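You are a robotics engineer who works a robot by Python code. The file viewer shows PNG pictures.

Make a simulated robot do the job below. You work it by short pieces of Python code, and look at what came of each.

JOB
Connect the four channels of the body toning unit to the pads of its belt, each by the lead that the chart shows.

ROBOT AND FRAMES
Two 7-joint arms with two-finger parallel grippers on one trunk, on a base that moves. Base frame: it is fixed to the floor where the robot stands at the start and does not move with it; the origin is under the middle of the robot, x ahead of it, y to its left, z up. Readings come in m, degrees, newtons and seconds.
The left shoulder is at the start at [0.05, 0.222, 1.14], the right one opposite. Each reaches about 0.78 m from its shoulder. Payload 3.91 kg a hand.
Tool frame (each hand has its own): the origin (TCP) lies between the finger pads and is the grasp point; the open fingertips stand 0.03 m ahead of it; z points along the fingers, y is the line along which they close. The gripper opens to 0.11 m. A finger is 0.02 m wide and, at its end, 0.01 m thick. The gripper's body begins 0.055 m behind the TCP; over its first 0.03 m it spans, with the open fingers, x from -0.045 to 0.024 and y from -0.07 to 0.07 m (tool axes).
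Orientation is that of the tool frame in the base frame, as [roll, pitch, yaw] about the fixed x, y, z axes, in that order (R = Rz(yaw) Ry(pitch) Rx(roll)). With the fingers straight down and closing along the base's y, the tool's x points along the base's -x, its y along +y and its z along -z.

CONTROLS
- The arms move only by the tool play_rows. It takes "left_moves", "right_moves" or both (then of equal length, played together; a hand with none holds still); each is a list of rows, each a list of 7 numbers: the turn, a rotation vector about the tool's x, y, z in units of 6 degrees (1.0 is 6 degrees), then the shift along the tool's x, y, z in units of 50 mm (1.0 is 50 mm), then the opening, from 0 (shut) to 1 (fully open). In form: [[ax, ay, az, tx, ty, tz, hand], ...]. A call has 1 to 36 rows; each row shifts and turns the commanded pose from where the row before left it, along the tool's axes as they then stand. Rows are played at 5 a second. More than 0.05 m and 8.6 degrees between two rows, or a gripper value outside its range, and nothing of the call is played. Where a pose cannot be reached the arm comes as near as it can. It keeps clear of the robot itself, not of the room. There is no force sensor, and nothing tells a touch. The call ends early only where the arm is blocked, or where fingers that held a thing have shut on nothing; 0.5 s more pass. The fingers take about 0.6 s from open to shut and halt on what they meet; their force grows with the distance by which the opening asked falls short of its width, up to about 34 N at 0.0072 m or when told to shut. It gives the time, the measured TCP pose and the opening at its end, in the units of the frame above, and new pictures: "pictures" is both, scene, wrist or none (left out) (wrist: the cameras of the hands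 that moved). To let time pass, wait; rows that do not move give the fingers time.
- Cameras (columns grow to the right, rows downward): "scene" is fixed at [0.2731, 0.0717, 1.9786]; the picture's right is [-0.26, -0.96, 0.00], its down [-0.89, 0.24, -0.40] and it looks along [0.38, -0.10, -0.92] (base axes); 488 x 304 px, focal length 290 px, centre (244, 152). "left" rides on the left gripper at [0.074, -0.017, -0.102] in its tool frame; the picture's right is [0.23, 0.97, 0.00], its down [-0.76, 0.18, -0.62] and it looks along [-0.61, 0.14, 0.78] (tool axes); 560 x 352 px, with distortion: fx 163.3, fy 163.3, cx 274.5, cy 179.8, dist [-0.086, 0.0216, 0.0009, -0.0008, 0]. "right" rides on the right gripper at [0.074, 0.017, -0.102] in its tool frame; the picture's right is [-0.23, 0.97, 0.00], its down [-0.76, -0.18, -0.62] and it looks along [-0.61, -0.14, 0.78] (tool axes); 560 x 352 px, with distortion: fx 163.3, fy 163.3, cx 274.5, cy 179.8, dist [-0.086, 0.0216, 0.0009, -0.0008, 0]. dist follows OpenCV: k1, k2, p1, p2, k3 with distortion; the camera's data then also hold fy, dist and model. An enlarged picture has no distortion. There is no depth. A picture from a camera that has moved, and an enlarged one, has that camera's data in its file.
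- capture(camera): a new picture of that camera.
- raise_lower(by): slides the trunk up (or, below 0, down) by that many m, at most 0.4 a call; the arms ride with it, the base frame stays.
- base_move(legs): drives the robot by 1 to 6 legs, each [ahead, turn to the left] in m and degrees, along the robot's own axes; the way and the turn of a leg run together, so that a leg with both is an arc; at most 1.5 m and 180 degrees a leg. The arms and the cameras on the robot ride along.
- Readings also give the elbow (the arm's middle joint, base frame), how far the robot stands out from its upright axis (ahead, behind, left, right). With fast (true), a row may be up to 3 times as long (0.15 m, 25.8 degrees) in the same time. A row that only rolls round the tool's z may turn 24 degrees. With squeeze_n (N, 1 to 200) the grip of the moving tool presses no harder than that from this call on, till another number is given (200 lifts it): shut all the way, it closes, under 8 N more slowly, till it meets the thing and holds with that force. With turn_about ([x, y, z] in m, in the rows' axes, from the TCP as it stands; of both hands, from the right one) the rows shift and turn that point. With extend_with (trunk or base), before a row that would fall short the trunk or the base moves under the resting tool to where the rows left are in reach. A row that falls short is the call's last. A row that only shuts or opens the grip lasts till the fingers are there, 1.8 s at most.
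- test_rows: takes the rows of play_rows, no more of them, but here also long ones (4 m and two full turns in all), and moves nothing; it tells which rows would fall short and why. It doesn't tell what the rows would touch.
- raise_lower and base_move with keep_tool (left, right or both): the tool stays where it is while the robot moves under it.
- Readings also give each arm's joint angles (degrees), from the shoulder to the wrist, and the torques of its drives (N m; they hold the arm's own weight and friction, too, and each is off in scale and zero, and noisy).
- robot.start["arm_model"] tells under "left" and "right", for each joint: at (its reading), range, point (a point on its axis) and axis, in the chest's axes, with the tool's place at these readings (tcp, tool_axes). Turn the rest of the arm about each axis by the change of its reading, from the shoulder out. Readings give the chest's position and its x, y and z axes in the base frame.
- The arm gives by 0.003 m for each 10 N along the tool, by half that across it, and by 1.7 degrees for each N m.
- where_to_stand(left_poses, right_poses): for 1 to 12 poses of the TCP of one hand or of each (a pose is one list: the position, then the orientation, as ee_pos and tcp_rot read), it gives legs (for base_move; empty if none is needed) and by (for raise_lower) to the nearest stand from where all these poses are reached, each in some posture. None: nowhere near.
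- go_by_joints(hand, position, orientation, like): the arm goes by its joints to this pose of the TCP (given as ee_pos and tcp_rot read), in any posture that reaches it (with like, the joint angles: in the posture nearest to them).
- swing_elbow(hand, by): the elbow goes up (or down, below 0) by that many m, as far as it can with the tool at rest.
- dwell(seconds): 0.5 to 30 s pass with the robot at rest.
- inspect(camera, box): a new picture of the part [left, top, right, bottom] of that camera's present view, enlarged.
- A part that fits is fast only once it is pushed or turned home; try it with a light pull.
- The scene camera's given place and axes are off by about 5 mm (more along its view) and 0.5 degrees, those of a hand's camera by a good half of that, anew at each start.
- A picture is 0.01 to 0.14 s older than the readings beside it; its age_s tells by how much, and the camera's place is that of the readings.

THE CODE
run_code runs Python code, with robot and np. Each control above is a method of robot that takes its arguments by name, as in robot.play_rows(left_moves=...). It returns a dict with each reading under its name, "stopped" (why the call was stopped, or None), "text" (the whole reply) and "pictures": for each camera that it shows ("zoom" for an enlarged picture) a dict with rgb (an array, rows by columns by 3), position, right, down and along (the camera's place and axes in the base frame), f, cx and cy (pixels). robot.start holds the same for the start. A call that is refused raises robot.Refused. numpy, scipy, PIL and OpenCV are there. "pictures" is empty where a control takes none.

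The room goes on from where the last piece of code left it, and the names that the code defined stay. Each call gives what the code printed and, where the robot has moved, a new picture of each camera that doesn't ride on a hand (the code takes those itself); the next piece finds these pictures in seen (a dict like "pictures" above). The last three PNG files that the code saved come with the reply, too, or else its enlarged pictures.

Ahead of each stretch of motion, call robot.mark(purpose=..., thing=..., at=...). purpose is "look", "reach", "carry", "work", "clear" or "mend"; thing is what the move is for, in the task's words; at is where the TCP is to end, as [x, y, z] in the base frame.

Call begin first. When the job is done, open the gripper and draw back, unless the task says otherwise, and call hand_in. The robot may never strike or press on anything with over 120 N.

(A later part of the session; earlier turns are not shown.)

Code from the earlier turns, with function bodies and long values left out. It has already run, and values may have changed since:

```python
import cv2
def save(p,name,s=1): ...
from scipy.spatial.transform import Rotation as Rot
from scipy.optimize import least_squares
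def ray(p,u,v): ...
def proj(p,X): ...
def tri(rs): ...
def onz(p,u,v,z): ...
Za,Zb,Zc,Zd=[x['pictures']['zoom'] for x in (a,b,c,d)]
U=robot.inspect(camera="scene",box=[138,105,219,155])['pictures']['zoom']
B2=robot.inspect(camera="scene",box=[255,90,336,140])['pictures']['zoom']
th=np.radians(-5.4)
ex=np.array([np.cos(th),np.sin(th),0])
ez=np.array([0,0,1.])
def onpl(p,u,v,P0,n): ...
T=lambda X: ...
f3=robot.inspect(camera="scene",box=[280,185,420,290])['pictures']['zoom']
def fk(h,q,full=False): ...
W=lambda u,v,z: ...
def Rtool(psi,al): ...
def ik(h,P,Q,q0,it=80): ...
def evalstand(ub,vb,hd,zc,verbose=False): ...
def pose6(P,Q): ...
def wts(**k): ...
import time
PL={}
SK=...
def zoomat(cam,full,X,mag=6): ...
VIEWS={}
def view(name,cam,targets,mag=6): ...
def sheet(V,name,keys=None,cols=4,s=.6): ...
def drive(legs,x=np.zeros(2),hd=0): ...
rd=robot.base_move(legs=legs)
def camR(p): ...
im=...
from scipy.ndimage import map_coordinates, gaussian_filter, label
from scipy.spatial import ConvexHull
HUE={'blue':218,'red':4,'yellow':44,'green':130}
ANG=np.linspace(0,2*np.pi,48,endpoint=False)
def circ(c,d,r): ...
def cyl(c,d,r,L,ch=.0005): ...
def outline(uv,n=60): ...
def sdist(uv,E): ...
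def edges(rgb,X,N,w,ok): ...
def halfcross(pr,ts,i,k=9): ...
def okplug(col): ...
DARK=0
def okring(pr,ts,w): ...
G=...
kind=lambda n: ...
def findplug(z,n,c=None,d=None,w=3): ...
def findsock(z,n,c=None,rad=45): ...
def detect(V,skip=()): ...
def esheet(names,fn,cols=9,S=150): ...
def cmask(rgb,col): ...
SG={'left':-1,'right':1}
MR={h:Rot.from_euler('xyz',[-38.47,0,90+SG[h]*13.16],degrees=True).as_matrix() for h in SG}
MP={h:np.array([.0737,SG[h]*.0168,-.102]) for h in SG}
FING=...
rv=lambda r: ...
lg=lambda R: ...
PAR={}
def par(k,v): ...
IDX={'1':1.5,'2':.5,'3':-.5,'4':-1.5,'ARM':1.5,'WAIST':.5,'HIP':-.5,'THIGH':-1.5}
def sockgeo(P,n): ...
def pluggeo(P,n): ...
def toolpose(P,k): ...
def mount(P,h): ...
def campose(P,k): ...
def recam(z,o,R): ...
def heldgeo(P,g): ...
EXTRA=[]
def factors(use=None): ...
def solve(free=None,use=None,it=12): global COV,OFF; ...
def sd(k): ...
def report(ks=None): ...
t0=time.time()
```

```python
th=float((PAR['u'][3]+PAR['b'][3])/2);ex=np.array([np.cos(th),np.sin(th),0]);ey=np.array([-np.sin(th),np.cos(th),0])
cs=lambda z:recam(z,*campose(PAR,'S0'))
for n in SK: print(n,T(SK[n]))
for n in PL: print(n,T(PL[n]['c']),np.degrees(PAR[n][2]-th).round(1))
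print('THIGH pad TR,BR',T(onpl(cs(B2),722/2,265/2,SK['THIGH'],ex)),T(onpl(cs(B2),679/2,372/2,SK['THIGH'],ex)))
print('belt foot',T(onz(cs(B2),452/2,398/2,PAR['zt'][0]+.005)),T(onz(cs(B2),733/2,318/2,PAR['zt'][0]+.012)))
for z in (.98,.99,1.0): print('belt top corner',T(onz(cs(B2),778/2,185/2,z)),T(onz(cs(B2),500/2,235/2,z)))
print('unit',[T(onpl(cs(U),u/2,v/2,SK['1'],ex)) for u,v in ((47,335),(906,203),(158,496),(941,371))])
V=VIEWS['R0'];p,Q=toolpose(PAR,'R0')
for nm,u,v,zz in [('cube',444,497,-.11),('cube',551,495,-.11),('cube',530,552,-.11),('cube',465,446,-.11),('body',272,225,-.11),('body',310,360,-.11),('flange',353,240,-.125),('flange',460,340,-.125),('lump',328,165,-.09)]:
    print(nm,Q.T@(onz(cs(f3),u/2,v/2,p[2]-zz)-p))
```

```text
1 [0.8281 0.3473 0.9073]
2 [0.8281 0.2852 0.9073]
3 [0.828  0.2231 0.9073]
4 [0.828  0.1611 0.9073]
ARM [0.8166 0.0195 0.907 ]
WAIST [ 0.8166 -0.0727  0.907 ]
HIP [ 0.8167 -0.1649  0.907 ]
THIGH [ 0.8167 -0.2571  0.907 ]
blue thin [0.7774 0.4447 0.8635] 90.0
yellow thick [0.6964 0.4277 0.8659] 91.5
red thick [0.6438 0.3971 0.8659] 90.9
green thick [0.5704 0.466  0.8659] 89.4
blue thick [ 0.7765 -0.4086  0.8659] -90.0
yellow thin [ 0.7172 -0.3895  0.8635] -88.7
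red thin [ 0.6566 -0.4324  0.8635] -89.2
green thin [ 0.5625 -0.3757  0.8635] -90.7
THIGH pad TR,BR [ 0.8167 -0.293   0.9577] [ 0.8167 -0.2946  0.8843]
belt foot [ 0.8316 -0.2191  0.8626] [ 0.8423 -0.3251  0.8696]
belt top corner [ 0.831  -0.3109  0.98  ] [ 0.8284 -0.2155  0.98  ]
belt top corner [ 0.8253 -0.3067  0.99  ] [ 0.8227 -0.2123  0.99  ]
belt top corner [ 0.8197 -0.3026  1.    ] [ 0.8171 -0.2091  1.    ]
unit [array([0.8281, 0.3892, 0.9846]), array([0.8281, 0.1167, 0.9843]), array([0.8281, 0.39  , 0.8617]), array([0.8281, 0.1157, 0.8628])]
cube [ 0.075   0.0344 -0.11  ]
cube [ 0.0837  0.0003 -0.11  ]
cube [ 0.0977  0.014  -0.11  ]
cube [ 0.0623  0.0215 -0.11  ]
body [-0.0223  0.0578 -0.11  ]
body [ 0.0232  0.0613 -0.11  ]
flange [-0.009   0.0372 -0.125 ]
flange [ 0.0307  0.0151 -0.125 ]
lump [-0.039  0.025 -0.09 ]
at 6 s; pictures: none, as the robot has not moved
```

```python
from scipy.special import comb
CMD={'left':toolpose(PAR,'L1'),'right':toolpose(PAR,'R1')};GAP={'left':.11,'right':.11}
TIP=np.array([0,0,.03])
def sstep(x): x=np.clip(x,0,1);return x*x*(3-2*x)
def path(h,P1,Q1=None,via=(),gap=None,rot=(0,1),gw=(0,1),vmax=.04,wmax=7.5,n=None,start=None,ramp=.3):
    P0,Q0=start or CMD[h];Q1=Q0 if Q1 is None else Q1;g0=GAP[h];g1=g0 if gap is None else gap
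    C=np.array([P0,*via,P1]);m=len(C)-1;t=np.linspace(0,1,600)
    B=np.stack([comb(m,i)*t**i*(1-t)**(m-i) for i in range(m+1)],1)@C
    sl=np.r_[0,np.cumsum(np.linalg.norm(np.diff(B,axis=0),axis=1))];fr=sl/sl[-1] if sl[-1]>1e-9 else t
    w=lg(Q0.T@Q1);x=np.clip((fr-rot[0])/(rot[1]-rot[0]),0,1);rf=x if rot==(0,1) else .5*x+.5*sstep(x)
    cost=np.r_[0,np.cumsum((((np.diff(sl)/vmax)**4+(np.diff(rf)*np.degrees(np.linalg.norm(w))/wmax)**4)**.25)+1e-9)]
    n=n or int(min(36,max(1,np.ceil(cost[-1]+min(4,cost[-1]*.5)))))
    rp=min(3.5,max(n-cost[-1],.01));k=np.arange(n)+.5;sp=np.minimum(1,np.minimum(k,n-k)/rp);s=np.cumsum(sp)/sp.sum()*cost[-1]
    out=[]
    for si in s:
        f=lambda y:np.interp(si,cost,y)
        out.append((np.array([f(B[:,j]) for j in range(3)]),Q0@rv(w*f(rf)),g0+(g1-g0)*np.clip((f(fr)-gw[0])/(gw[1]-gw[0]),0,1)))
    return out
def torows(h,pts,start=None):
    P,Q=start or CMD[h];rows=[]
    for P1,Q1,g in pts:
        rows.append([float(x) for x in np.r_[np.degrees(lg(Q.T@Q1))/6,Q.T@(P1-P)/.05,np.clip(g/.11,0,1)]]);P,Q=P1,Q1
    return rows
def test(**k): print(robot.test_rows(**{h+'_moves':torows(h,p) for h,p in k.items()})['text'])
LOG=[]
def play(h,pts,**kw):
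    global rd
    rd=robot.play_rows(**{h+'_moves':torows(h,pts)},**kw);CMD[h]=pts[-1][:2];GAP[h]=pts[-1][2];LOG.append((h,CMD[h],rd))
    Q=Rot.from_euler('xyz',rd[h+'_tcp_rot'],degrees=True).as_matrix()
    print(h,'t',rd['clock'],'stopped',rd['stopped'],'TCP',T(np.array(rd[h+'_ee_pos'])),'err mm',np.round(T(rd[h+'_ee_pos']-CMD[h][0])*1000,1),'deg',np.degrees(lg(CMD[h][1].T@Q)).round(2),'gap',rd[h+'_finger_gap'],'\n q',rd[h+'_joint angles'],'tq',rd[h+'_joint torques'],'chest',T(np.array(rd['chest position'])))
    if rd['stopped']: print(rd['text'])
    return not rd['stopped']
def grasp(n,al,dpsi=0,clear=.0018,fwd=.0):
    psi=np.degrees(PAR[n][2]-th)+dpsi;Q=Rtool(psi,al)
    tip=PL[n]['c']+PL[n]['d']*fwd;tip[2]=PAR['zt'][0]+clear+.01*np.sin(np.radians(al))
    return tip-Q@TIP,Q
def mark(p,t,at): robot.mark(purpose=p,thing=t,at=[float(x) for x in at])
Pg,Qg=grasp('blue thick',20,5)
pts=path('right',Pg+ez*.04,Qg,via=[Pg+ez*.22-ex*.04],gap=.04,gw=(.2,.8))
print(len(pts));test(right=pts)
Qs=Rtool(0,20);Ps=SK['2']-ex*.012-ez*.003-Qs@TIP
test(right=[pts[8],pts[14],pts[-1],(Pg,Qg,0),(Pg+ez*.08-ex*.06,Qg,0),(Ps-ex*.08+ez*.04-ey*.2,Qs,0),(Ps-ex*.04,Qs,0),(Ps,Qs,0)])
```

```text
23
right hand would fall short: row 10, 11, 12 (row 10: joint 1, 6 at its end (1 is at the shoulder); short by 0.012 m and 2.0 degrees; another posture of the arm reaches the last pose; with extend_with the robot looks for a place from which the rows are in reach)
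right hand would fall short: row 2, 3 (row 2: joint 1, 6 at its end (1 is at the shoulder); short by 0.161 m and 27.0 degrees; another posture of the arm reaches the last pose; with extend_with the robot looks for a place from which the rows are in reach)
at 6 s; pictures: scene
```

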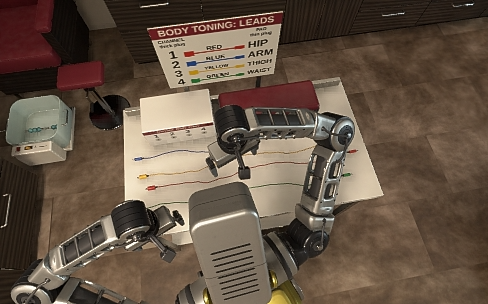

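```python
pts=path('right',Pg+ez*.04,Qg,via=[W(.60,-.08,1.05),Pg+ez*.12-ex*.06+ey*.02],gap=.04,gw=(.2,.8),rot=(0.0,.95))
print(len(pts));test(right=pts)
for p in pts[::2]: print(T(p[0]),np.degrees(np.linalg.norm(lg(p[1].T@Qg))).round())
test(right=pts[::2]+[(Pg,Qg,0),(Pg+ez*.08-ex*.06,Qg,0),(Ps-ex*.08+ez*.04-ey*.2,Qs,0),(Ps-ex*.04,Qs,0),(Ps,Qs,0),(Ps+ex*.008,Qs,0)])
```

```text
23
every row is in reach
[0.551  0.0702 1.2599] 107.0
[0.5596 0.0445 1.2278] 102.0
[ 0.5761 -0.0028  1.18  ] 92.0
[ 0.5934 -0.0503  1.1416] 80.0
[ 0.6114 -0.0975  1.1097] 67.0
[ 0.6303 -0.1447  1.082 ] 54.0
[ 0.6504 -0.1927  1.057 ] 42.0
[ 0.6726 -0.2425  1.033 ] 29.0
[ 0.6981 -0.2947  1.0085] 17.0
[ 0.7291 -0.3492  0.9802] 6.0
[ 0.7628 -0.3907  0.9467] 0.0
[ 0.7756 -0.3984  0.931 ] 0.0
every row is in reach
at 6 s; pictures: scene
```

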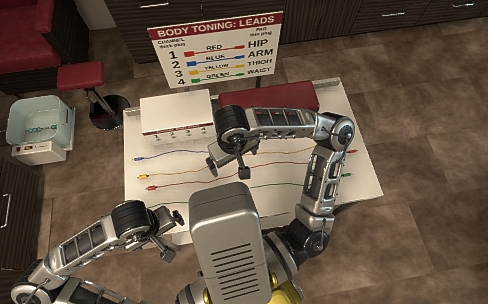

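```python
mark("reach","blue lead's thick plug",Pg)
play('right',pts)
def view(name,cam,targets,held=None):
    full=robot.capture(camera=cam)['pictures'][cam]
    V=dict(cam=cam,full=full,z={},E={},cmd=CMD[cam],gap=rd[cam+'_finger_gap'])
    V['P']=np.array(rd[cam+'_ee_pos']);V['Q']=Rot.from_euler('xyz',rd[cam+'_tcp_rot'],degrees=True).as_matrix()
    VIEWS[name]=V;PAR.pop('v'+name,None);cp=campose(PAR,name)
    for n in targets:
        z=zoomat(cam,recam(full,*cp),PL[n]['c'] if n in PL else SK[n])
        if z is None: continue
        V['z'][n]=z;E=findplug(recam(z,*cp),n) if n in PL else findsock(recam(z,*cp),n,rad=25)
        if E is not None: V['E'][n]=E
    return V
V=view('R2','right',['blue thick','yellow thin','red thin','green thin'])
sheet(V,'r.png',cols=2,s=1);esheet(['R2'],'e.png',cols=4,S=250)
solve();report(['zt','blue thick','thick','thin','mright','vR2'])
print(T(toolpose(PAR,'R2')[0]-CMD['right'][0])*1000,np.degrees(lg(CMD['right'][1].T@toolpose(PAR,'R2')[1])))
print({n:round(float(np.median(np.abs(e))),2) for n,e in V['res'].items()})
save(V['full']['rgb'][::-1,::-1].copy(),'f.png',2)
```

```text
right t 11.4 stopped None TCP [ 0.7738 -0.3971  0.9287] err mm [-1.8  1.3 -2.3] deg [0.13 0.1  0.08] gap 0.0396 
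 q [119.3, 84.9, -129.2, 72.8, -104.6, 82.9, -84.0] tq [6.29, -6.65, 5.6, -0.33, -0.43, -0.03, 0.04] chest [0.2082 0.0931 1.1407]
cost 478.0 iters 8
zt [858.79] +- [0.81]
blue thick [  735.3   -476.74 -1661.47] +- [0.42 0.53 3.25]
thick [ 8.26 28.05] +- [0.03 0.09]
thin [ 5.89 28.14] +- [0.02 0.07]
mright [ 1.08  0.63 -0.46  2.33 -1.57 -2.81] +- [0.26 0.23 0.7  0.8  0.84 0.86]
vR2 [ 0.69 -0.06 -0.23  0.11  0.84 -0.98] +- [0.4  0.39 0.33 0.76 0.79 0.67]
[-1.0928  1.2549 -2.5589] [0.1368 0.1485 0.0277]
{'blue thick': 0.36, 'yellow thin': 0.09, 'red thin': 0.38, 'green thin': 0.17}
at 11 s; pictures: scene, r.png, e.png, f.png
```

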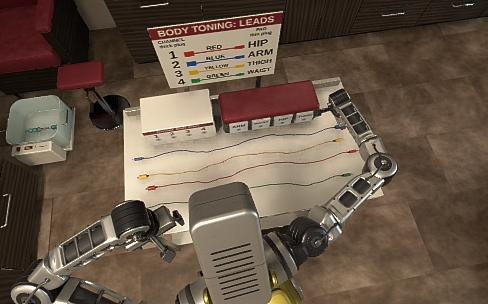

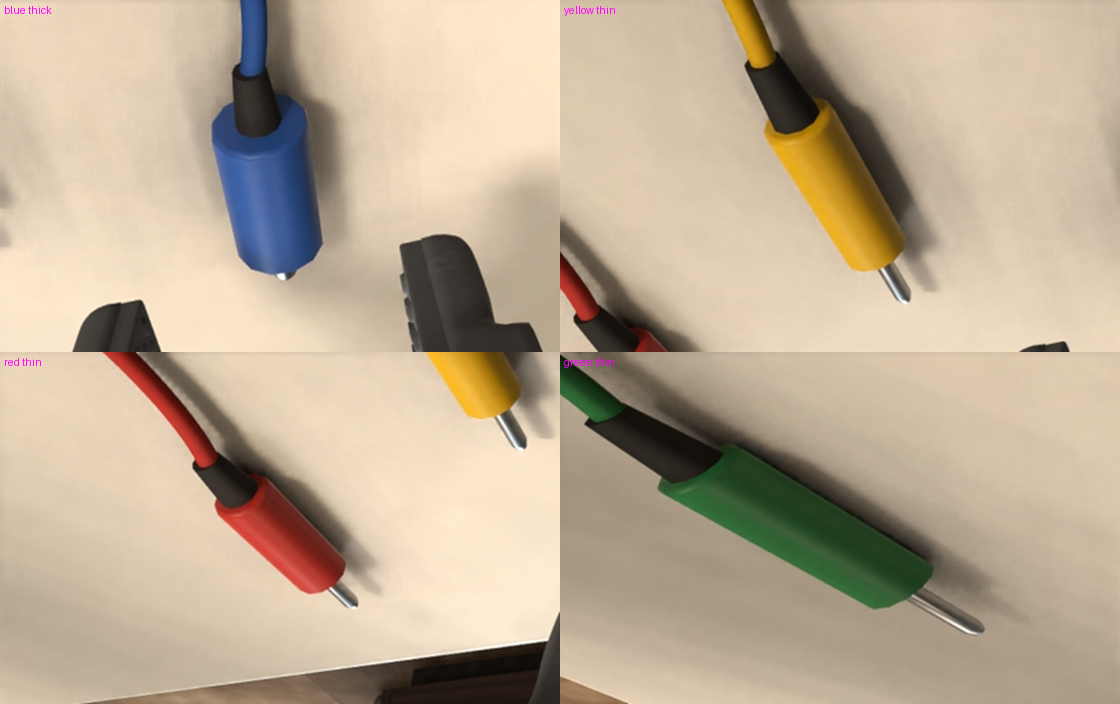

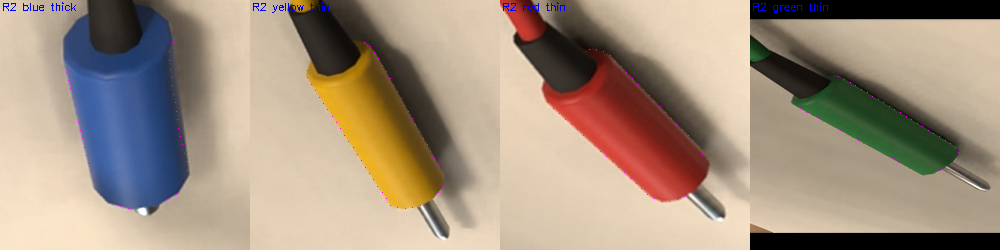

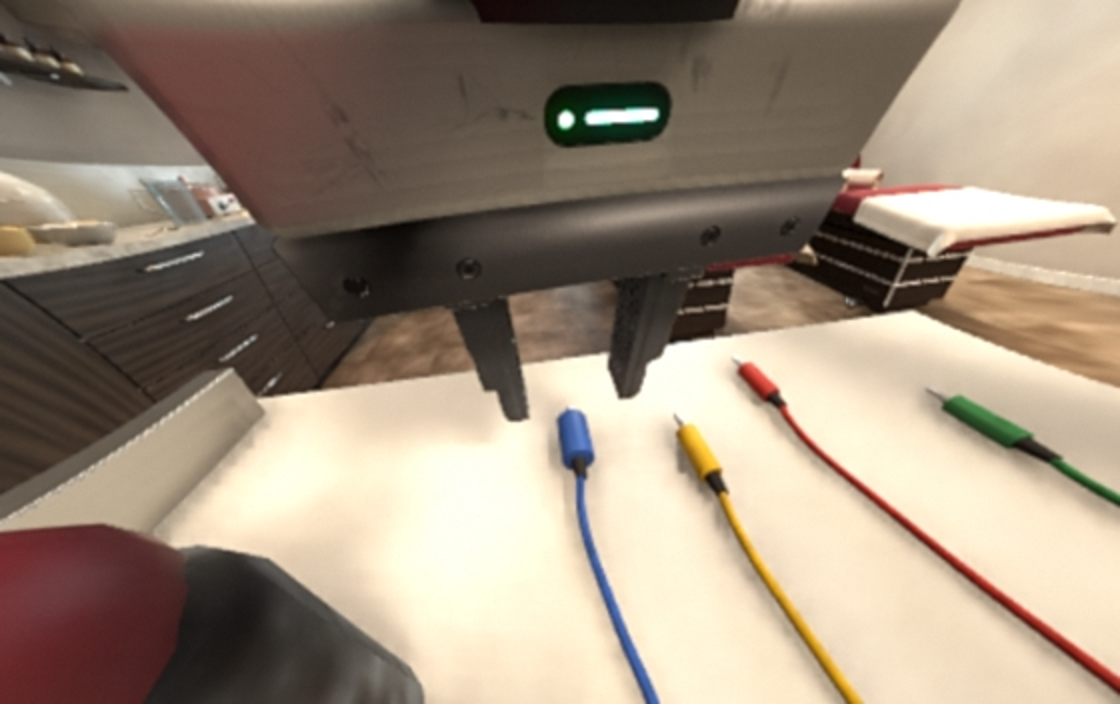

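```python
def sync(k):
    h=VIEWS[k]['cam'];p,Q=toolpose(PAR,k)
    print('sync',k,np.round(T(p-CMD[h][0])*1000,2),np.degrees(lg(CMD[h][1].T@Q)).round(2));CMD[h]=(p,Q)
sync('R2')
Pg,Qg=grasp('blue thick',20,4,clear=.002)
play('right',path('right',Pg,Qg,gap=.03,vmax=.02))
V=view('R3','right',['blue thick','yellow thin','red thin','green thin'])
sheet(V,'r.png',cols=2,s=1)
solve();report(['zt','blue thick','thick','thin','mright','vR3']);sync('R3')
print({n:round(float(np.median(np.abs(e))),2) for n,e in V['res'].items()})
p,Q=CMD['right'];print('plug in tool',Q.T@(PL['blue thick']['c']-p),Q.T@PL['blue thick']['d'],'clear',(p+Q@[.01,0,.03])[2]-PAR['zt'][0])
```

```text
sync R2 [-1.09  1.25 -2.56] [0.14 0.15 0.03]
right t 12.4 stopped None TCP [ 0.7762 -0.3986  0.8926] err mm [ 1.6 -0.4  0.2] deg [-0.2  -0.1  -0.28] gap 0.0298 
 q [106.7, 83.3, -123.1, 70.7, -103.1, 77.0, -81.9] tq [7.34, -3.11, 5.33, -0.22, -0.5, 0.12, 0.02] chest [0.2083 0.0932 1.1401]
cost 554.2 iters 6
zt [858.84] +- [0.76]
blue thick [  735.15  -476.96 -1661.07] +- [0.33 0.44 2.38]
thick [ 8.34 28.15] +- [0.02 0.08]
thin [ 5.96 28.17] +- [0.01 0.05]
mright [ 1.26  0.75 -0.61  1.64 -1.85 -2.  ] +- [0.24 0.22 0.69 0.7  0.8  0.76]
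vR3 [ 1.1   0.74  0.85  0.15 -0.75  0.27] +- [0.29 0.29 0.26 0.6  0.68 0.58]
sync R3 [2.66 0.46 1.05] [-0.19 -0.14 -0.26]
{'blue thick': 0.37, 'yellow thin': 0.2, 'red thin': 0.12, 'green thin': 0.23}
plug in tool [-0.001  -0.0029  0.0284] [-0.9362 -0.0748  0.3433] clear 0.003005313810218402
at 12 s; pictures: scene, r.png
```

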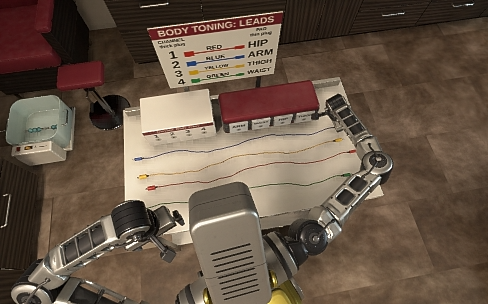

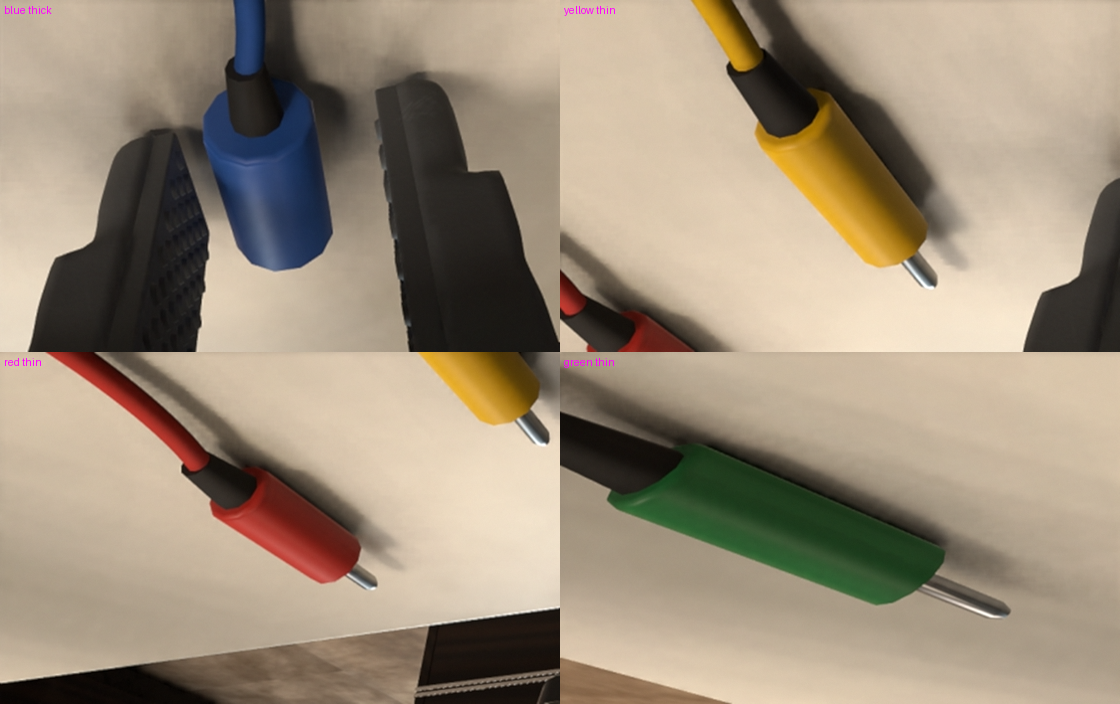

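```python
p,Q=CMD['right'];p1=p-Q[:,1]*.002-ez*.0006
play('right',[(p1,Q,.022),(p1,Q,0.)])
V=view('R4','right',['yellow thin','red thin','green thin'])
def zheld(V):
    h=V['cam'];V['z']['held']=zoomat(h,recam(V['full'],*mount(PAR,h)),np.array([-.004,0,.03]))
zheld(V)
solve(free=['vR4']);sync('R4')
save(V['z']['held'],'h.png',2.4)
save(VIEWS['R3']['z']['blue thick']['rgb'][40:290,150:400],'h0.png',4)
```

```text
right t 13.0 stopped None TCP [ 0.7744 -0.3993  0.8942] err mm [-0.9 -1.4  1.4] deg [-0.11  0.14 -0.02] gap 0.0153 
 q [106.9, 83.9, -123.0, 71.4, -103.5, 77.2, -81.9] tq [7.18, -3.73, 5.57, -0.7, -0.44, 0.04, 0.07] chest [0.2083 0.0932 1.14  ]
cost 52.7 iters 5
sync R4 [-0.3  -0.37  0.67] [ 0.02 -0.01 -0.  ]
at 13 s; pictures: scene, h.png, h0.png
```

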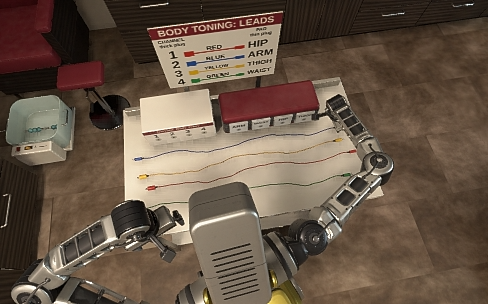

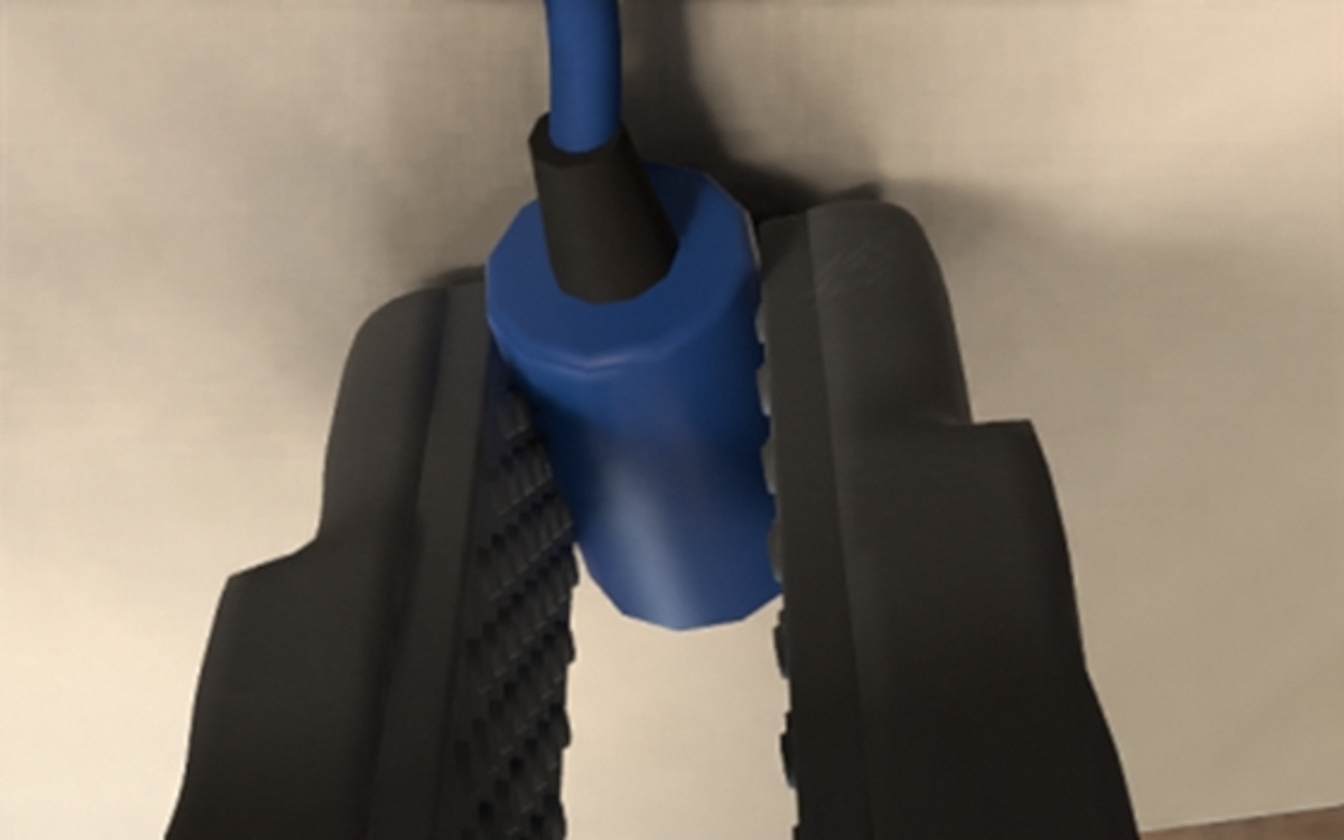

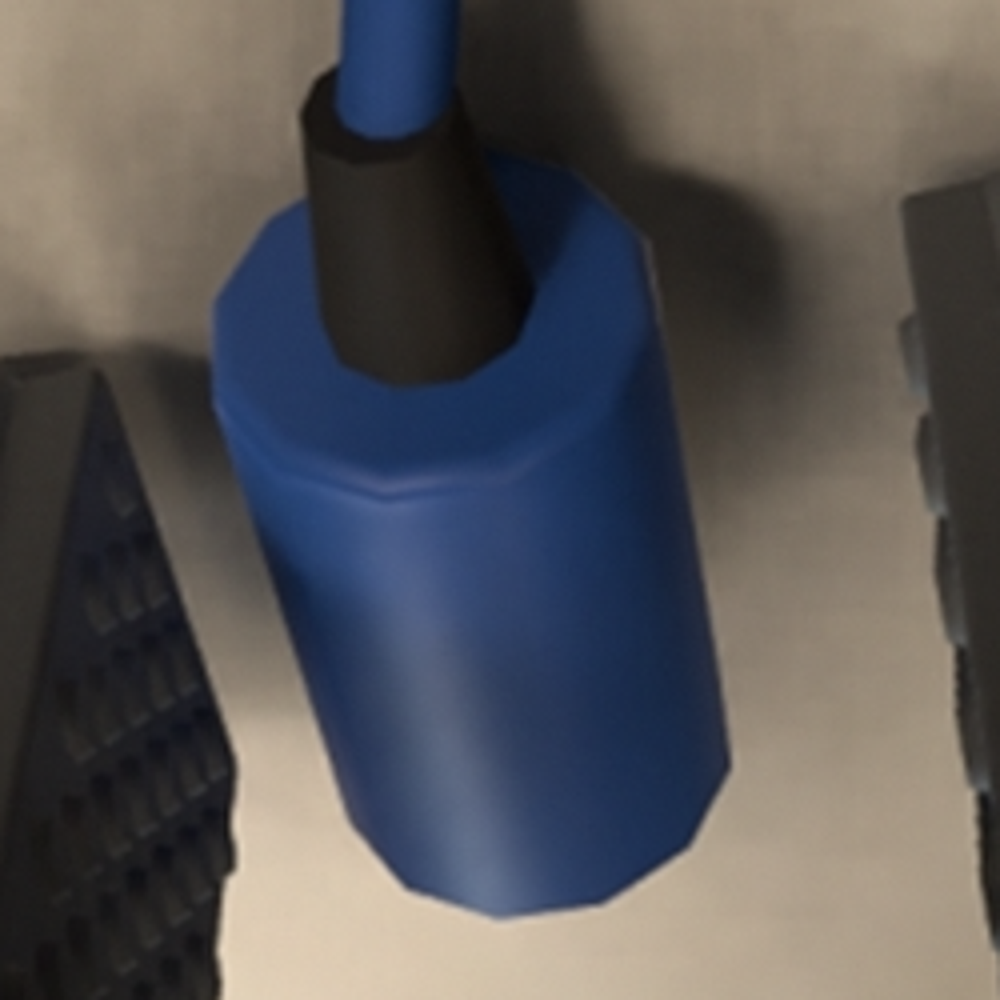

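```python
A12=np.arange(12)*np.pi/6
def gon(c,d,r,ph):
    a=np.cross(d,[0,0,1.]);a/=np.linalg.norm(a);b=np.cross(d,a)
    return c+r*(np.outer(np.cos(A12+ph),a)+np.outer(np.sin(A12+ph),b))
def cyl(c,d,r,L,ph=0,ch=.0008):
    return np.vstack([gon(c+d*L/2,d,r,ph),gon(c-d*(L/2-ch),d,r,ph),gon(c-d*L/2,d,r-ch,ph)])
def boot(c,d,L,b,ph=0): return np.vstack([gon(c-d*L/2,d,b[0],ph),gon(c-d*(L/2+b[2]),d,b[1],ph)])
def outline3(z,X3,n=90):
    uv=proj(z,X3);vs=ConvexHull(uv).vertices;vs=np.r_[vs,vs[0]];P=uv[vs];s=np.r_[0,np.cumsum(np.linalg.norm(np.diff(P,axis=0),axis=1))]
    t=(np.arange(n)+.5)/n*s[-1];X,N=outline(uv,n)
    return X,N,np.stack([np.interp(t,s,X3[vs,j]) for j in range(3)],1)
def okgrad(pr,ts,w):
    d=np.linalg.norm(np.gradient(gaussian_filter(pr,(2,0)),axis=0),axis=1);i=10+np.argmax(d[10:-10])
    if i in (10,len(ts)-11): return None
    return halfcross(pr,ts,i,8)
par('bootthick',[.004,.0027,.01]);par('bootthin',[.004,.0027,.01])
for n in PL: par('ph'+n,0.)
def plugedges(z,c,d,k,ph,w=2.5,gap=None):
    r,L=PAR[k];B3=boot(c,d,L,PAR['boot'+k],ph);buv=proj(z,B3)
    X,N,X3=outline3(z,cyl(c,d,r,L,ph));m=sdist(buv,X)>4
    if gap is not None: m&=~((np.abs(X3[:,1])>gap/2-.0013)&(X3[:,0]<.0105))
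    E=edges(z['rgb'],X[m],N[m],w,okgrad)
    X,N,X3=outline3(z,B3,50);m=(X3-c)@d>-(L/2+PAR['boot'+k][2]-.0003)
    return E,edges(z['rgb'],X[m],N[m],w,okgrad)
rob=lambda e:np.sign(e)*.6*np.sqrt(np.log1p((e/.6)**2))/.7
def factors(use=None):
    F=[]
    F.append((['mscene'],lambda P:P['mscene']/np.r_[.005,.005,.01,[.008]*3]))
    for h in SG: F.append((['m'+h],lambda P,h=h:P['m'+h]/np.r_[[.003]*3,[.005]*3]))
    F.append((['fing'],lambda P:(P['fing']-[.009,.03])/[.002,.0007]));F.append((['bias'],lambda P:P['bias']/.2))
    for n in PL: F.append((['ph'+n],lambda P,n=n:P['ph'+n]/.15))
    for k in ('bootthick','bootthin'): F.append(([k],lambda P,k=k:(P[k]-[.004,.0027,.01])/[.001,.001,.0001]))
    for k,n,sx,sy,uv in FING:
        h=VIEWS[k]['cam'];uv=(np.array(uv)+.5)/1.3-.5
        F.append((['m'+h,'fing'],lambda P,h=h,z=VIEWS[k]['z'][n],sx=sx,sy=sy,uv=uv:(proj(recam(z,*mount(P,h)),[sx*P['fing'][0],sy*.0553,P['fing'][1]])-uv)/2.5))
    for k,V in VIEWS.items():
        if use is not None and k not in use: continue
        h=V['cam'];keys=['m'+h]
        if h!='scene':
            keys.append(par('v'+k,np.zeros(6)))
            def pr(P,k=k,V=V,h=h,Rc=camR(V['full'])):
                p,Q=toolpose(P,k);s=np.r_[[.0006]*3,[.0013]*3]
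                return np.r_[P['v'+k]/s,np.r_[p+Q@MP[h]-V['full']['position'],lg((Q@MR[h]).T@Rc)]/s]
            F.append((['v'+k],pr))
        for n,E in V['E'].items():
            z=V['z'][n];Eb=V.get('Eb',{}).get(n)
            def f(P,k=k,n=n,E=E,z=z,V=V,Eb=Eb):
                if n in SK: e=sdist(proj(recam(z,*campose(P,k)),circ(*sockgeo(P,n))),E)-P['bias'][1]
                else:
                    if n in PL: zz=recam(z,*campose(P,k));c,d,r,L=pluggeo(P,n);ph=P['ph'+n][0];kk=kind(n)
                    else: zz=recam(z,*mount(P,V['cam']));g,kk=V['held'];c,d=heldgeo(P,g);r,L=P[kk];ph=P[g][5]
                    e=sdist(proj(zz,cyl(c,d,r,L,ph)),E)-P['bias'][0]
                    if Eb is not None and len(Eb): e=np.r_[e,sdist(proj(zz,boot(c,d,L,P['boot'+kk],ph)),Eb)]
                V.setdefault('res',{})[n]=e
                return rob(e)
            F.append((keys+['bias']+([n,kind(n),'zt','ph'+n]+(['boot'+kind(n)] if Eb is not None else []) if n in PL else [kind(n)] if n in SK else [V['held'][0],V['held'][1],'boot'+V['held'][1]]),f))
            if n=='held': F.append(([V['held'][0]],lambda P,g=V['held'][0]:P[g][[1,4,5]]/[.0006,.03,.5]))
    return F+EXTRA
def refine(k,w=2.5):
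    V=VIEWS[k];V.setdefault('Eb',{})
    for n in list(V['E']):
        if n in PL: V['E'][n],V['Eb'][n]=plugedges(recam(V['z'][n],*campose(PAR,k)),PL[n]['c'],PL[n]['d'],kind(n),PAR['ph'+n][0],w)
for w in (3,2):
    for k in ('R2','R3','R4'): refine(k,w)
    solve()
report(['zt','thick','thin','bootthick','bootthin','bias','mright']+['ph'+n for n in PL])
resid=lambda k:print(k,{n:(len(e),round(float(np.median(np.abs(e))),2)) for n,e in VIEWS[k]['res'].items()})
for k in ('R2','R3','R4'): resid(k)
def fitheld(k,kk,init,ws=(6,4,2.5,2)):
    V=VIEWS[k];g='h'+k;PAR[g]=np.array(init,float);V['held']=(g,kk);V.setdefault('Eb',{})
    for w in ws:
        V['E']['held'],V['Eb']['held']=plugedges(recam(V['z']['held'],*mount(PAR,V['cam'])),*heldgeo(PAR,g),kk,PAR[g][5],w,V['gap'])
        with contextlib.redirect_stdout(io.StringIO()): solve(free=[g],use=[k])
    print(g,np.round(PAR[g][:3]*1000,2),np.degrees(PAR[g][3:]).round(2),'+-',np.round(sd(g)[:3]*1000,2),np.degrees(sd(g)[3:]).round(2));resid(k)
def heldinit(k,n):
    p,Q=toolpose(PAR,k);c=Q.T@(PL[n]['c']-p);d=Q.T@PL[n]['d'];return np.array([c[0],0,c[2],np.arctan2(d[2],-d[0]),0,0])
import contextlib,io
def drawheld(k,fn,s=2.4,sock=None):
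    V=VIEWS[k];z=recam(V['z']['held'],*mount(PAR,V['cam']));g,kk=V['held'];c,d=heldgeo(PAR,g);r,L=PAR[kk]
    im=cv2.resize(z['rgb'],None,fx=s,fy=s,interpolation=cv2.INTER_CUBIC);f=lambda uv:np.round(((np.atleast_2d(uv)+.5)*s-.5)*16).astype(np.int32)
    for X in list(cyl(c,d,r,L,PAR[g][5]).reshape(3,12,3)[:2])+list(boot(c,d,L,PAR['boot'+kk],PAR[g][5]).reshape(2,12,3)):
        for q in f(proj(z,X)): cv2.circle(im,tuple(int(x) for x in q),24,(0,255,255),-1,cv2.LINE_AA,4)
    for q in f(np.vstack([V['E']['held'],V['Eb']['held']])): cv2.circle(im,tuple(int(x) for x in q),12,(255,0,255),-1,cv2.LINE_AA,4)
    if sock:
        zz=recam(z,*campose(PAR,k))
        for q in f(proj(zz,np.vstack([circ(*sockgeo(PAR,sock))[::2],SK[sock]]))): cv2.circle(im,tuple(int(x) for x in q),16,(0,255,0),-1,cv2.LINE_AA,4)
    save(im[::-1,::-1].copy(),fn)
i0=heldinit('R4','blue thick');print(i0[:3]*1000,np.degrees(i0[3]));fitheld('R4','thick',i0);drawheld('R4','h.png')
```

```text
cost 685.3 iters 12
cost 675.9 iters 4
zt [859.54] +- [0.72]
thick [ 8.49 28.18] +- [0.02 0.06]
thin [ 6.03 28.06] +- [0.01 0.03]
bootthick [ 4.03  2.8  10.  ] +- [0.03 0.04 0.1 ]
bootthin [ 3.97  2.76 10.  ] +- [0.01 0.02 0.1 ]
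bias [-192.11  -76.76] +- [31.14 51.8 ]
mright [ 1.5   1.01 -1.16  1.07 -2.25 -2.61] +- [0.24 0.22 0.68 0.62 0.77 0.7 ]
phblue thin [84.2] +- [59.25]
phyellow thick [-11.35] +- [30.89]
phred thick [56.16] +- [27.22]
phgreen thick [-176.3] +- [26.47]
phblue thick [-261.18] +- [7.85]
phyellow thin [-160.7] +- [11.5]
phred thin [252.42] +- [13.48]
phgreen thin [-199.04] +- [10.58]
R2 {'blue thick': (121, 0.14), 'yellow thin': (118, 0.29), 'red thin': (116, 0.28), 'green thin': (121, 0.23)}
R3 {'blue thick': (117, 0.16), 'yellow thin': (118, 0.2), 'red thin': (117, 0.17), 'green thin': (114, 0.11)}
R4 {'yellow thin': (117, 0.27), 'red thin': (117, 0.24), 'green thin': (115, 0.14)}
[-0.0076  0.     27.3953] 20.115222416586615
hR4 [-0.17 -0.06 26.95] [18.51 -0.94  1.04] +- [0.22 0.09 0.36] [0.26 0.22 1.24]
R4 {'yellow thin': (117, 0.27), 'red thin': (117, 0.24), 'green thin': (115, 0.14), 'held': (70, 0.37)}
at 13 s; pictures: h.png
```

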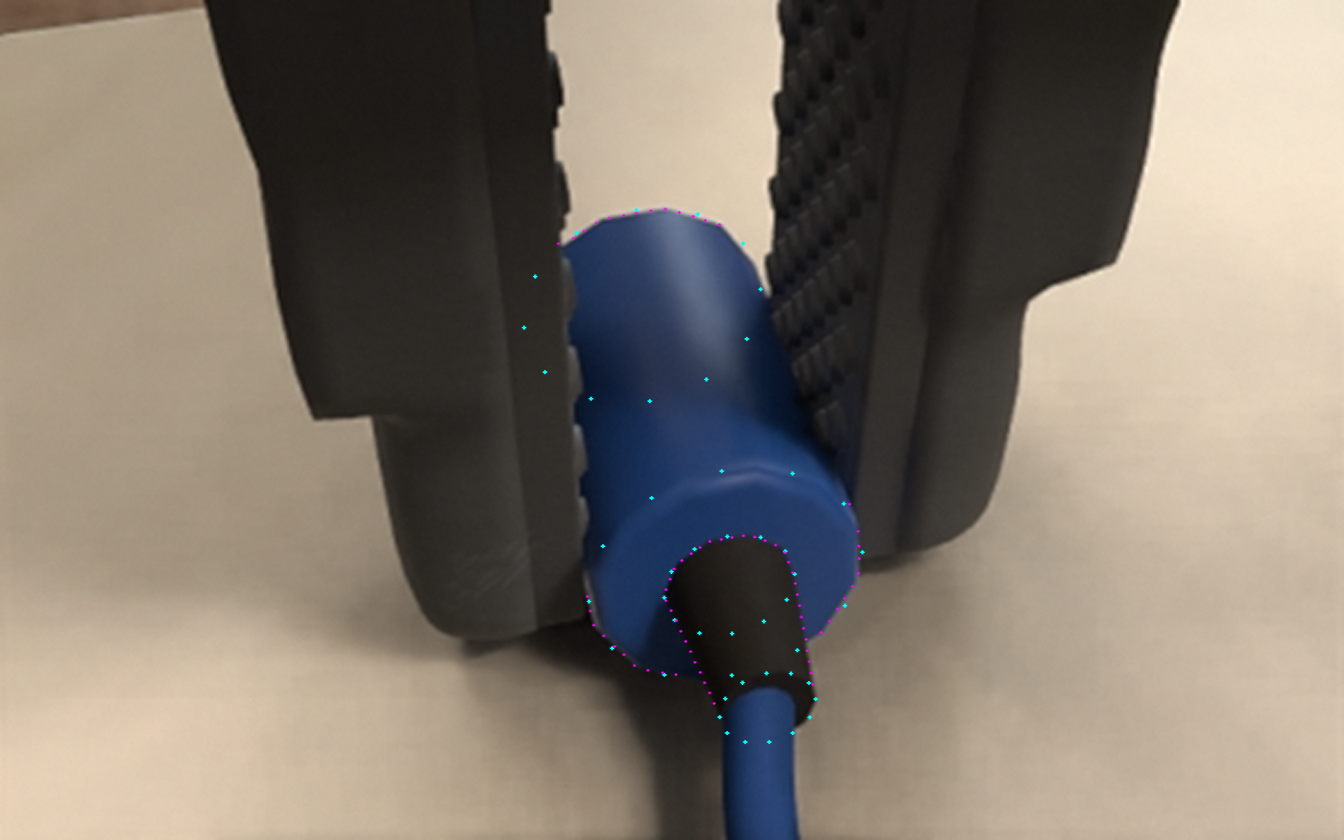

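```python
_f0=factors
def factors(use=None):
    F=[f for f in _f0(use) if not(len(f[0])==1 and f[0][0].startswith('ph'))]
    return F
EXTRA[:]=[(['thick'],lambda P:(P['thick']-[.0085,.028])/[.00003,.0001]),(['thin'],lambda P:(P['thin']-[.006,.028])/[.00003,.0001])]
def quiet(**k):
    with contextlib.redirect_stdout(io.StringIO()): solve(**k)
def cost(key,use=None): return sum((f(PAR)**2).sum() for ks,f in factors(use) if key in ks)
def rephase(n):
    best=None;b0=PAR[n].copy()
    for ph in (0,.175,.35):
        PAR[n]=b0.copy();PAR['ph'+n]=np.array([ph*1.]);quiet(free=[n,'ph'+n]);c=cost(n)
        if best is None or c<best[0]: best=(c,PAR[n].copy(),PAR['ph'+n].copy())
    PAR[n],PAR['ph'+n]=best[1:]
for n in PL: rephase(n)
def fitheld(k,kk,init,ws=(6,4,2.5,2)):
    V=VIEWS[k];g='h'+k;PAR[g]=np.array(init,float);V['held']=(g,kk);V.setdefault('Eb',{})
    for w in ws:
        V['E']['held'],V['Eb']['held']=plugedges(recam(V['z']['held'],*mount(PAR,V['cam'])),*heldgeo(PAR,g),kk,PAR[g][5],w,V['gap'])
        b0=PAR[g].copy();best=None
        for ph in (-.175,0,.175):
            PAR[g]=b0.copy();PAR[g][5]=ph;quiet(free=[g],use=[k]);c=cost(g,[k])
            if best is None or c<best[0]: best=(c,PAR[g].copy())
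        PAR[g]=best[1]
    quiet(free=[g],use=[k])
    print(g,np.round(PAR[g][:3]*1000,2),np.degrees(PAR[g][3:]).round(2),'+-',np.round(sd(g)[:3]*1000,2),np.degrees(sd(g)[3:]).round(2));resid(k)
fitheld('R4','thick',i0);solve();report(['zt','thick','thin','bias','mright']+['ph'+n for n in PL])
i0=heldinit('R4','blue thick');print(i0[:3]*1000,np.degrees(i0[3]));fitheld('R4','thick',i0);drawheld('R4','h.png')
# pin lengths
def pinlen(k,n,uv):
    o,d=ray(recam(VIEWS[k]['z'][n],*campose(PAR,k)),*uv);X,e=tri([(o,d),(PL[n]['c'],PL[n]['d'])]);return (X-PL[n]['c'])@PL[n]['d']-.014,e
print(pinlen('R2','yellow thin',(909-560,302)),pinlen('R2','green thin',(984-560,631-352)),pinlen('R2','blue thick',(288,280)))
o,d=ray(cs(Za),103,198);n='yellow thick';print((tri([(o,d),(PL[n]['c'],PL[n]['d'])])[0]-PL[n]['c'])@PL[n]['d']-.014)
```

```text
hR4 [ 0.17  0.09 26.37] [ 18.65  -0.73 -13.91] +- [0.16 0.06 0.27] [0.21 0.18 1.14]
R4 {'yellow thin': (117, 0.25), 'red thin': (117, 0.24), 'green thin': (115, 0.14), 'held': (71, 0.23)}
cost 671.3 iters 2
zt [859.66] +- [0.72]
thick [ 8.49 28.13] +- [0.01 0.05]
thin [ 6.02 28.04] +- [0.01 0.03]
bias [-197.74  -73.83] +- [28.33 51.75]
mright [ 1.52  1.   -1.21  1.1  -2.19 -2.78] +- [0.24 0.21 0.68 0.62 0.78 0.69]
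phblue thin [183.18] +- [73.36]
phyellow thick [192.52] +- [38.01]
phred thick [260.15] +- [31.04]
phgreen thick [233.08] +- [26.05]
phblue thick [261.65] +- [7.87]
phyellow thin [-162.03] +- [11.45]
phred thin [254.96] +- [13.38]
phgreen thin [323.65] +- [10.39]
[ 0.0736  0.     27.2592] 20.115230399772674
hR4 [ 0.28  0.12 26.18] [ 18.68  -0.68 -13.87] +- [0.16 0.06 0.27] [0.21 0.18 1.14]
R4 {'yellow thin': (117, 0.28), 'red thin': (117, 0.24), 'green thin': (115, 0.14), 'held': (71, 0.25)}
(np.float64(0.014999402754348778), [0.0001, 0.0001]) (np.float64(0.01422295288261474), [0.0001, 0.0001]) (np.float64(0.011472512222797436), [0.0001, 0.0001])
0.009378266299238365
at 13 s; pictures: h.png
```

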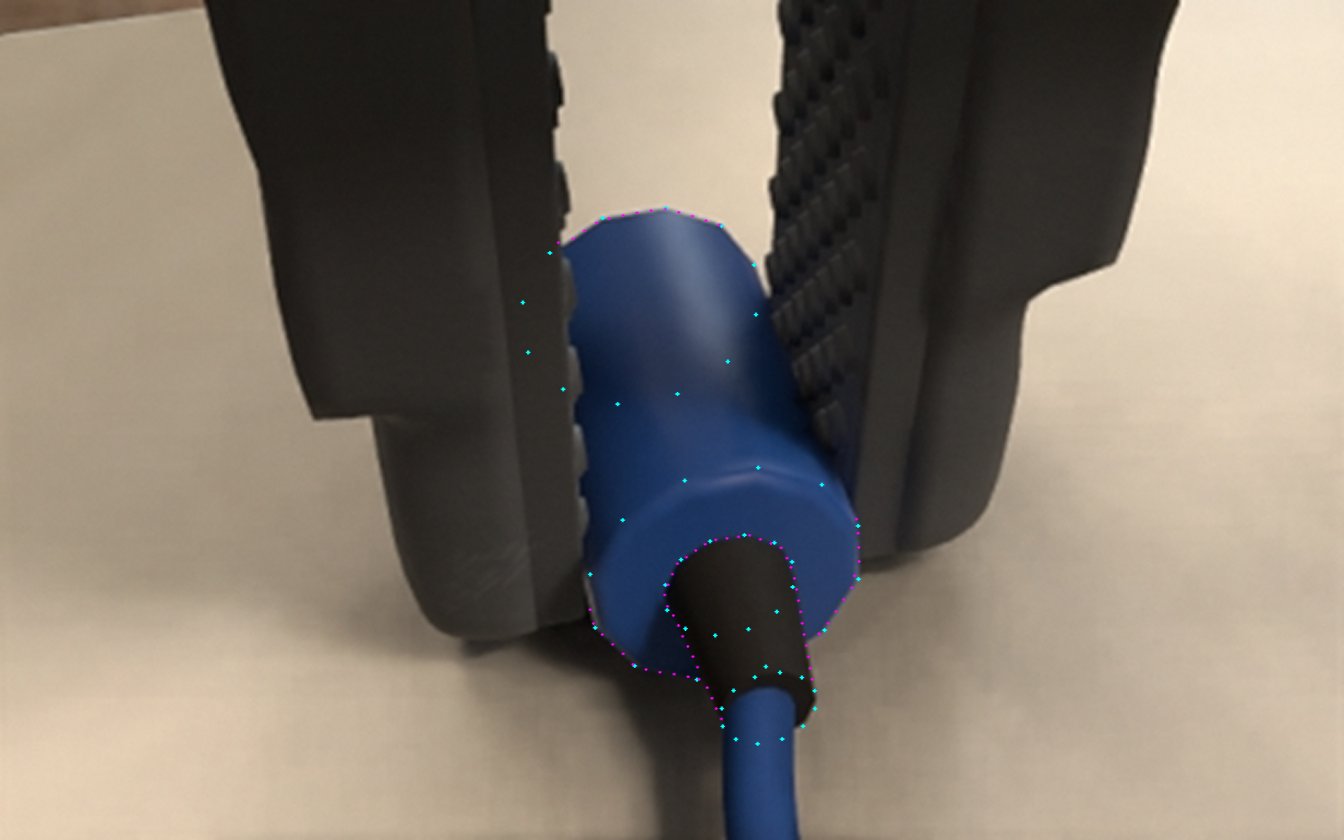

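```python
def halfcross(pr,ts,i,k=9):
    i0_,i1_=max(i-k,0),min(i+k,len(ts)-1)
    if np.linalg.norm(pr[i0_]-pr[i1_])<14: return None
    pr=(pr/255)**2.2;a=pr[i0_];b=pr[i1_]
    m=(pr-b)@(a-b)/((a-b)@(a-b))-.5
    if np.abs(m[i0_:i1_]).max()>.75: return None
    js=[j for j in range(i0_,i1_) if m[j]>=0>m[j+1]]
    if len(js)!=1: return None
    j=js[0];return ts[j]+.25*m[j]/(m[j]-m[j+1])
for k in VIEWS:
    V=VIEWS[k];cp=campose(PAR,k)
    if k in ('R2','R3','R4'): refine(k,2)
    else:
        for n in list(V['E']):
            E=findplug(recam(V['z'][n],*cp),n) if n in PL else findsock(recam(V['z'][n],*cp),n)
            if E is not None: V['E'][n]=E
            else: V['E'].pop(n)
fitheld('R4','thick',i0);solve();report(['zt','thick','thin','bootthick','bias','mright'])
i0=heldinit('R4','blue thick');print(i0[:3]*1000,np.degrees(i0[3]));fitheld('R4','thick',i0);drawheld('R4','h.png')
# validation on the free plug in R3 with the same kind of edges
V=VIEWS['R3'];p,Q=toolpose(PAR,'R3');c=Q.T@(PL['blue thick']['c']-p);d=Q.T@PL['blue thick']['d'];z=recam(V['z']['blue thick'],*mount(PAR,'right'))
x0=np.r_[c,np.arctan2(d[2],-d[0]),np.arcsin(d[1]),.26]
def fr(x):
    c,d=heldgeo({'g':x},'g')
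    return rob(np.r_[sdist(proj(z,cyl(c,d,*PAR['thick'],x[5])),V['E']['blue thick'])-PAR['bias'][0],sdist(proj(z,boot(c,d,PAR['thick'][1],PAR['bootthick'],x[5])),V['Eb']['blue thick'])])
x=least_squares(fr,x0,x_scale=[.001]*3+[.02]*3).x;print((x-x0)[:3]*1000,np.degrees(x-x0)[3:])
```

```text
hR4 [ 0.44  0.15 25.84] [ 18.89  -0.63 -13.97] +- [0.15 0.06 0.25] [0.21 0.17 1.02]
R4 {'yellow thin': (117, 0.28), 'red thin': (117, 0.24), 'green thin': (115, 0.14), 'held': (70, 0.19)}
cost 632.6 iters 8
zt [859.56] +- [0.69]
thick [ 8.49 28.13] +- [0.01 0.05]
thin [ 6.03 28.06] +- [0.01 0.03]
bootthick [ 4.07  2.81 10.  ] +- [0.02 0.04 0.1 ]
bias [-16.76 -38.76] +- [29.04 52.46]
mright [ 1.58  1.14 -0.98  0.71 -2.65 -3.05] +- [0.24 0.21 0.64 0.62 0.78 0.69]
[ 0.1988  0.     27.2613] 20.123055128819097
hR4 [ 0.15  0.13 26.61] [18.55 -0.62 14.97] +- [0.17 0.07 0.28] [0.21 0.17 1.05]
R4 {'yellow thin': (117, 0.22), 'red thin': (117, 0.2), 'green thin': (115, 0.09), 'held': (68, 0.21)}
[ 0.0122  0.0045 -0.0589] [-0.0598  0.0158 -1.866 ]
at 13 s; pictures: h.png
```

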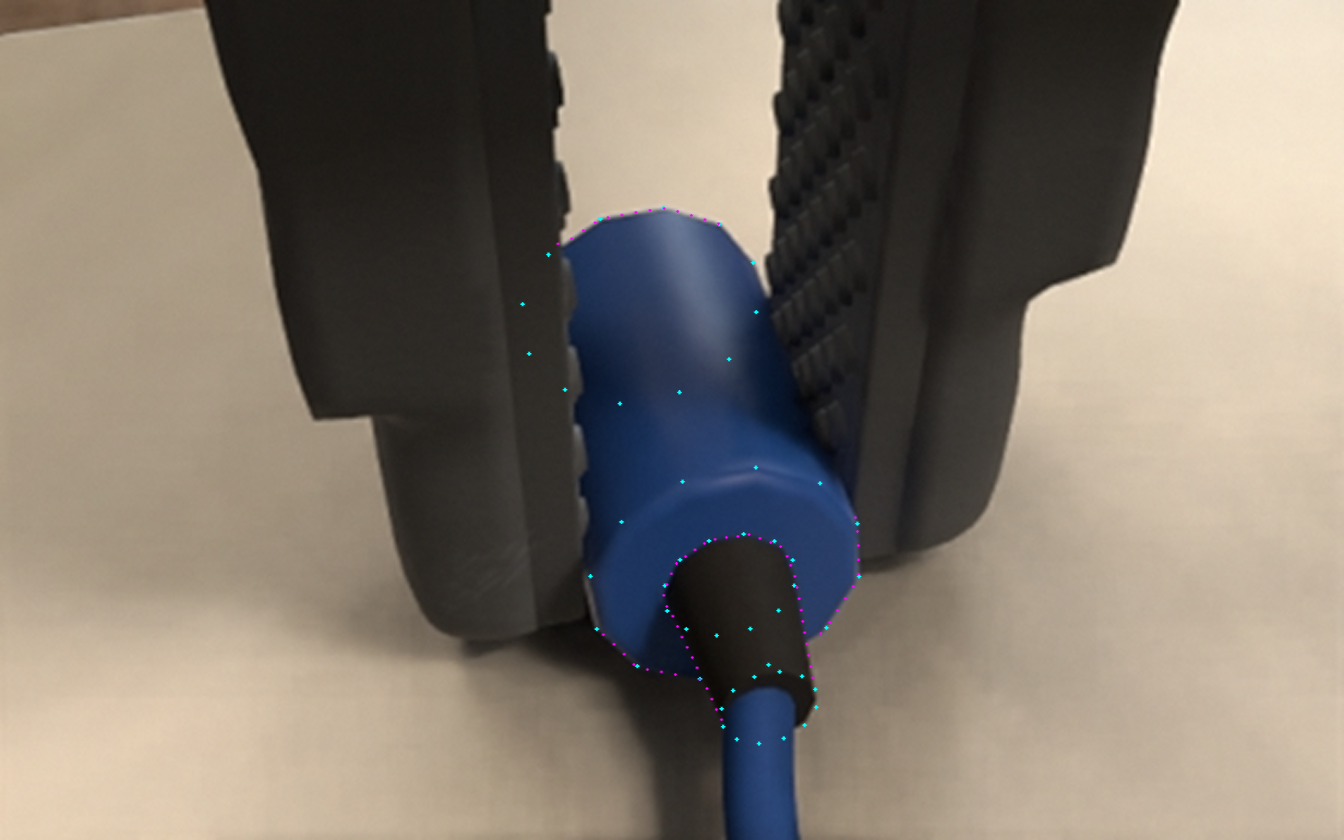

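```python
PIN={'thick':.010,'thin':.014}
def inspose(k,s,dist,off=(0,0)):
    # dist: from pin tip to socket face (negative = inside)
    g,kk=VIEWS[k]['held'];c,d=heldgeo(PAR,g);S,n,_=sockgeo(PAR,s)
    y=np.array([0,1.,0]);y-=d*(y@d);y/=np.linalg.norm(y);A=np.stack([d,y,np.cross(d,y)],1)
    yy=np.cross(ez,n);B=np.stack([n,yy,np.cross(n,yy)],1);Q=B@A.T
    tip=c+d*(PAR[kk][1]/2+PIN[kk])
    return S-n*dist+yy*off[0]+ez*off[1]-Q@tip,Q
sync('R4')
P1,Q1=inspose('R4','2',.03);P0=CMD['right'][0]
pts=path('right',P1,Q1,via=[P0-ex*.07+ez*.09,W(.66,-.33,1.03),W(.68,.22,1.02),P1-ex*.08+ez*.005],rot=(.03,.6),vmax=.032)
print(len(pts));test(right=pts)
for p in pts[::2]: print(T(p[0]),T(p[0]+p[1]@[.08,.035,-.1]),T(p[0]+p[1]@[-.024,.06,-.06]))
```

```text
sync R4 [ 0.07 -0.12  0.19] [-0.04  0.03 -0.01]
31
every row is in reach
[ 0.7724 -0.3984  0.8972] [ 0.7989 -0.2865  0.9636] [ 0.8322 -0.3957  0.9619]
[ 0.7511 -0.3934  0.924 ] [ 0.7745 -0.2809  0.9905] [ 0.8109 -0.3891  0.9887]
[ 0.7219 -0.3588  0.9599] [ 0.7283 -0.2441  1.0265] [ 0.7805 -0.3457  1.0244]
[ 0.7059 -0.3095  0.9787] [ 0.691  -0.1958  1.0456] [ 0.7613 -0.2858  1.0431]
[ 0.6968 -0.259   0.9889] [ 0.6592 -0.1509  1.0562] [ 0.7464 -0.2247  1.0532]
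[ 0.691  -0.2087  0.9947] [ 0.6318 -0.1111  1.0625] [ 0.7325 -0.1649  1.059 ]
[ 0.6872 -0.1577  0.9979] [ 0.6091 -0.0748  1.0661] [ 0.7188 -0.1063  1.0622]
[ 0.6849 -0.1047  0.999 ] [ 0.592  -0.0393  1.0677] [ 0.7058 -0.0482  1.0634]
[ 0.6838 -0.0484  0.9981] [ 0.581  -0.0008  1.0672] [0.6945 0.0109 1.0625]
[0.6843 0.0112 0.9951] [0.5763 0.045  1.0644] [0.6873 0.0712 1.0596]
[0.6864 0.072  0.9897] [0.5784 0.1058 1.0591] [0.6894 0.132  1.0542]
[0.6907 0.1324 0.9819] [0.5827 0.1662 1.0512] [0.6937 0.1924 1.0464]
[0.6983 0.192  0.9708] [0.5903 0.2258 1.0402] [0.7013 0.252  1.0354]
[0.7135 0.2488 0.955 ] [0.6055 0.2826 1.0243] [0.7165 0.3088 1.0195]
[0.747  0.2824 0.9376] [0.639  0.3163 1.007 ] [0.75   0.3425 1.0021]
[0.7641 0.2842 0.935 ] [0.6561 0.318  1.0043] [0.7671 0.3443 0.9995]
at 13 s; pictures: scene
```

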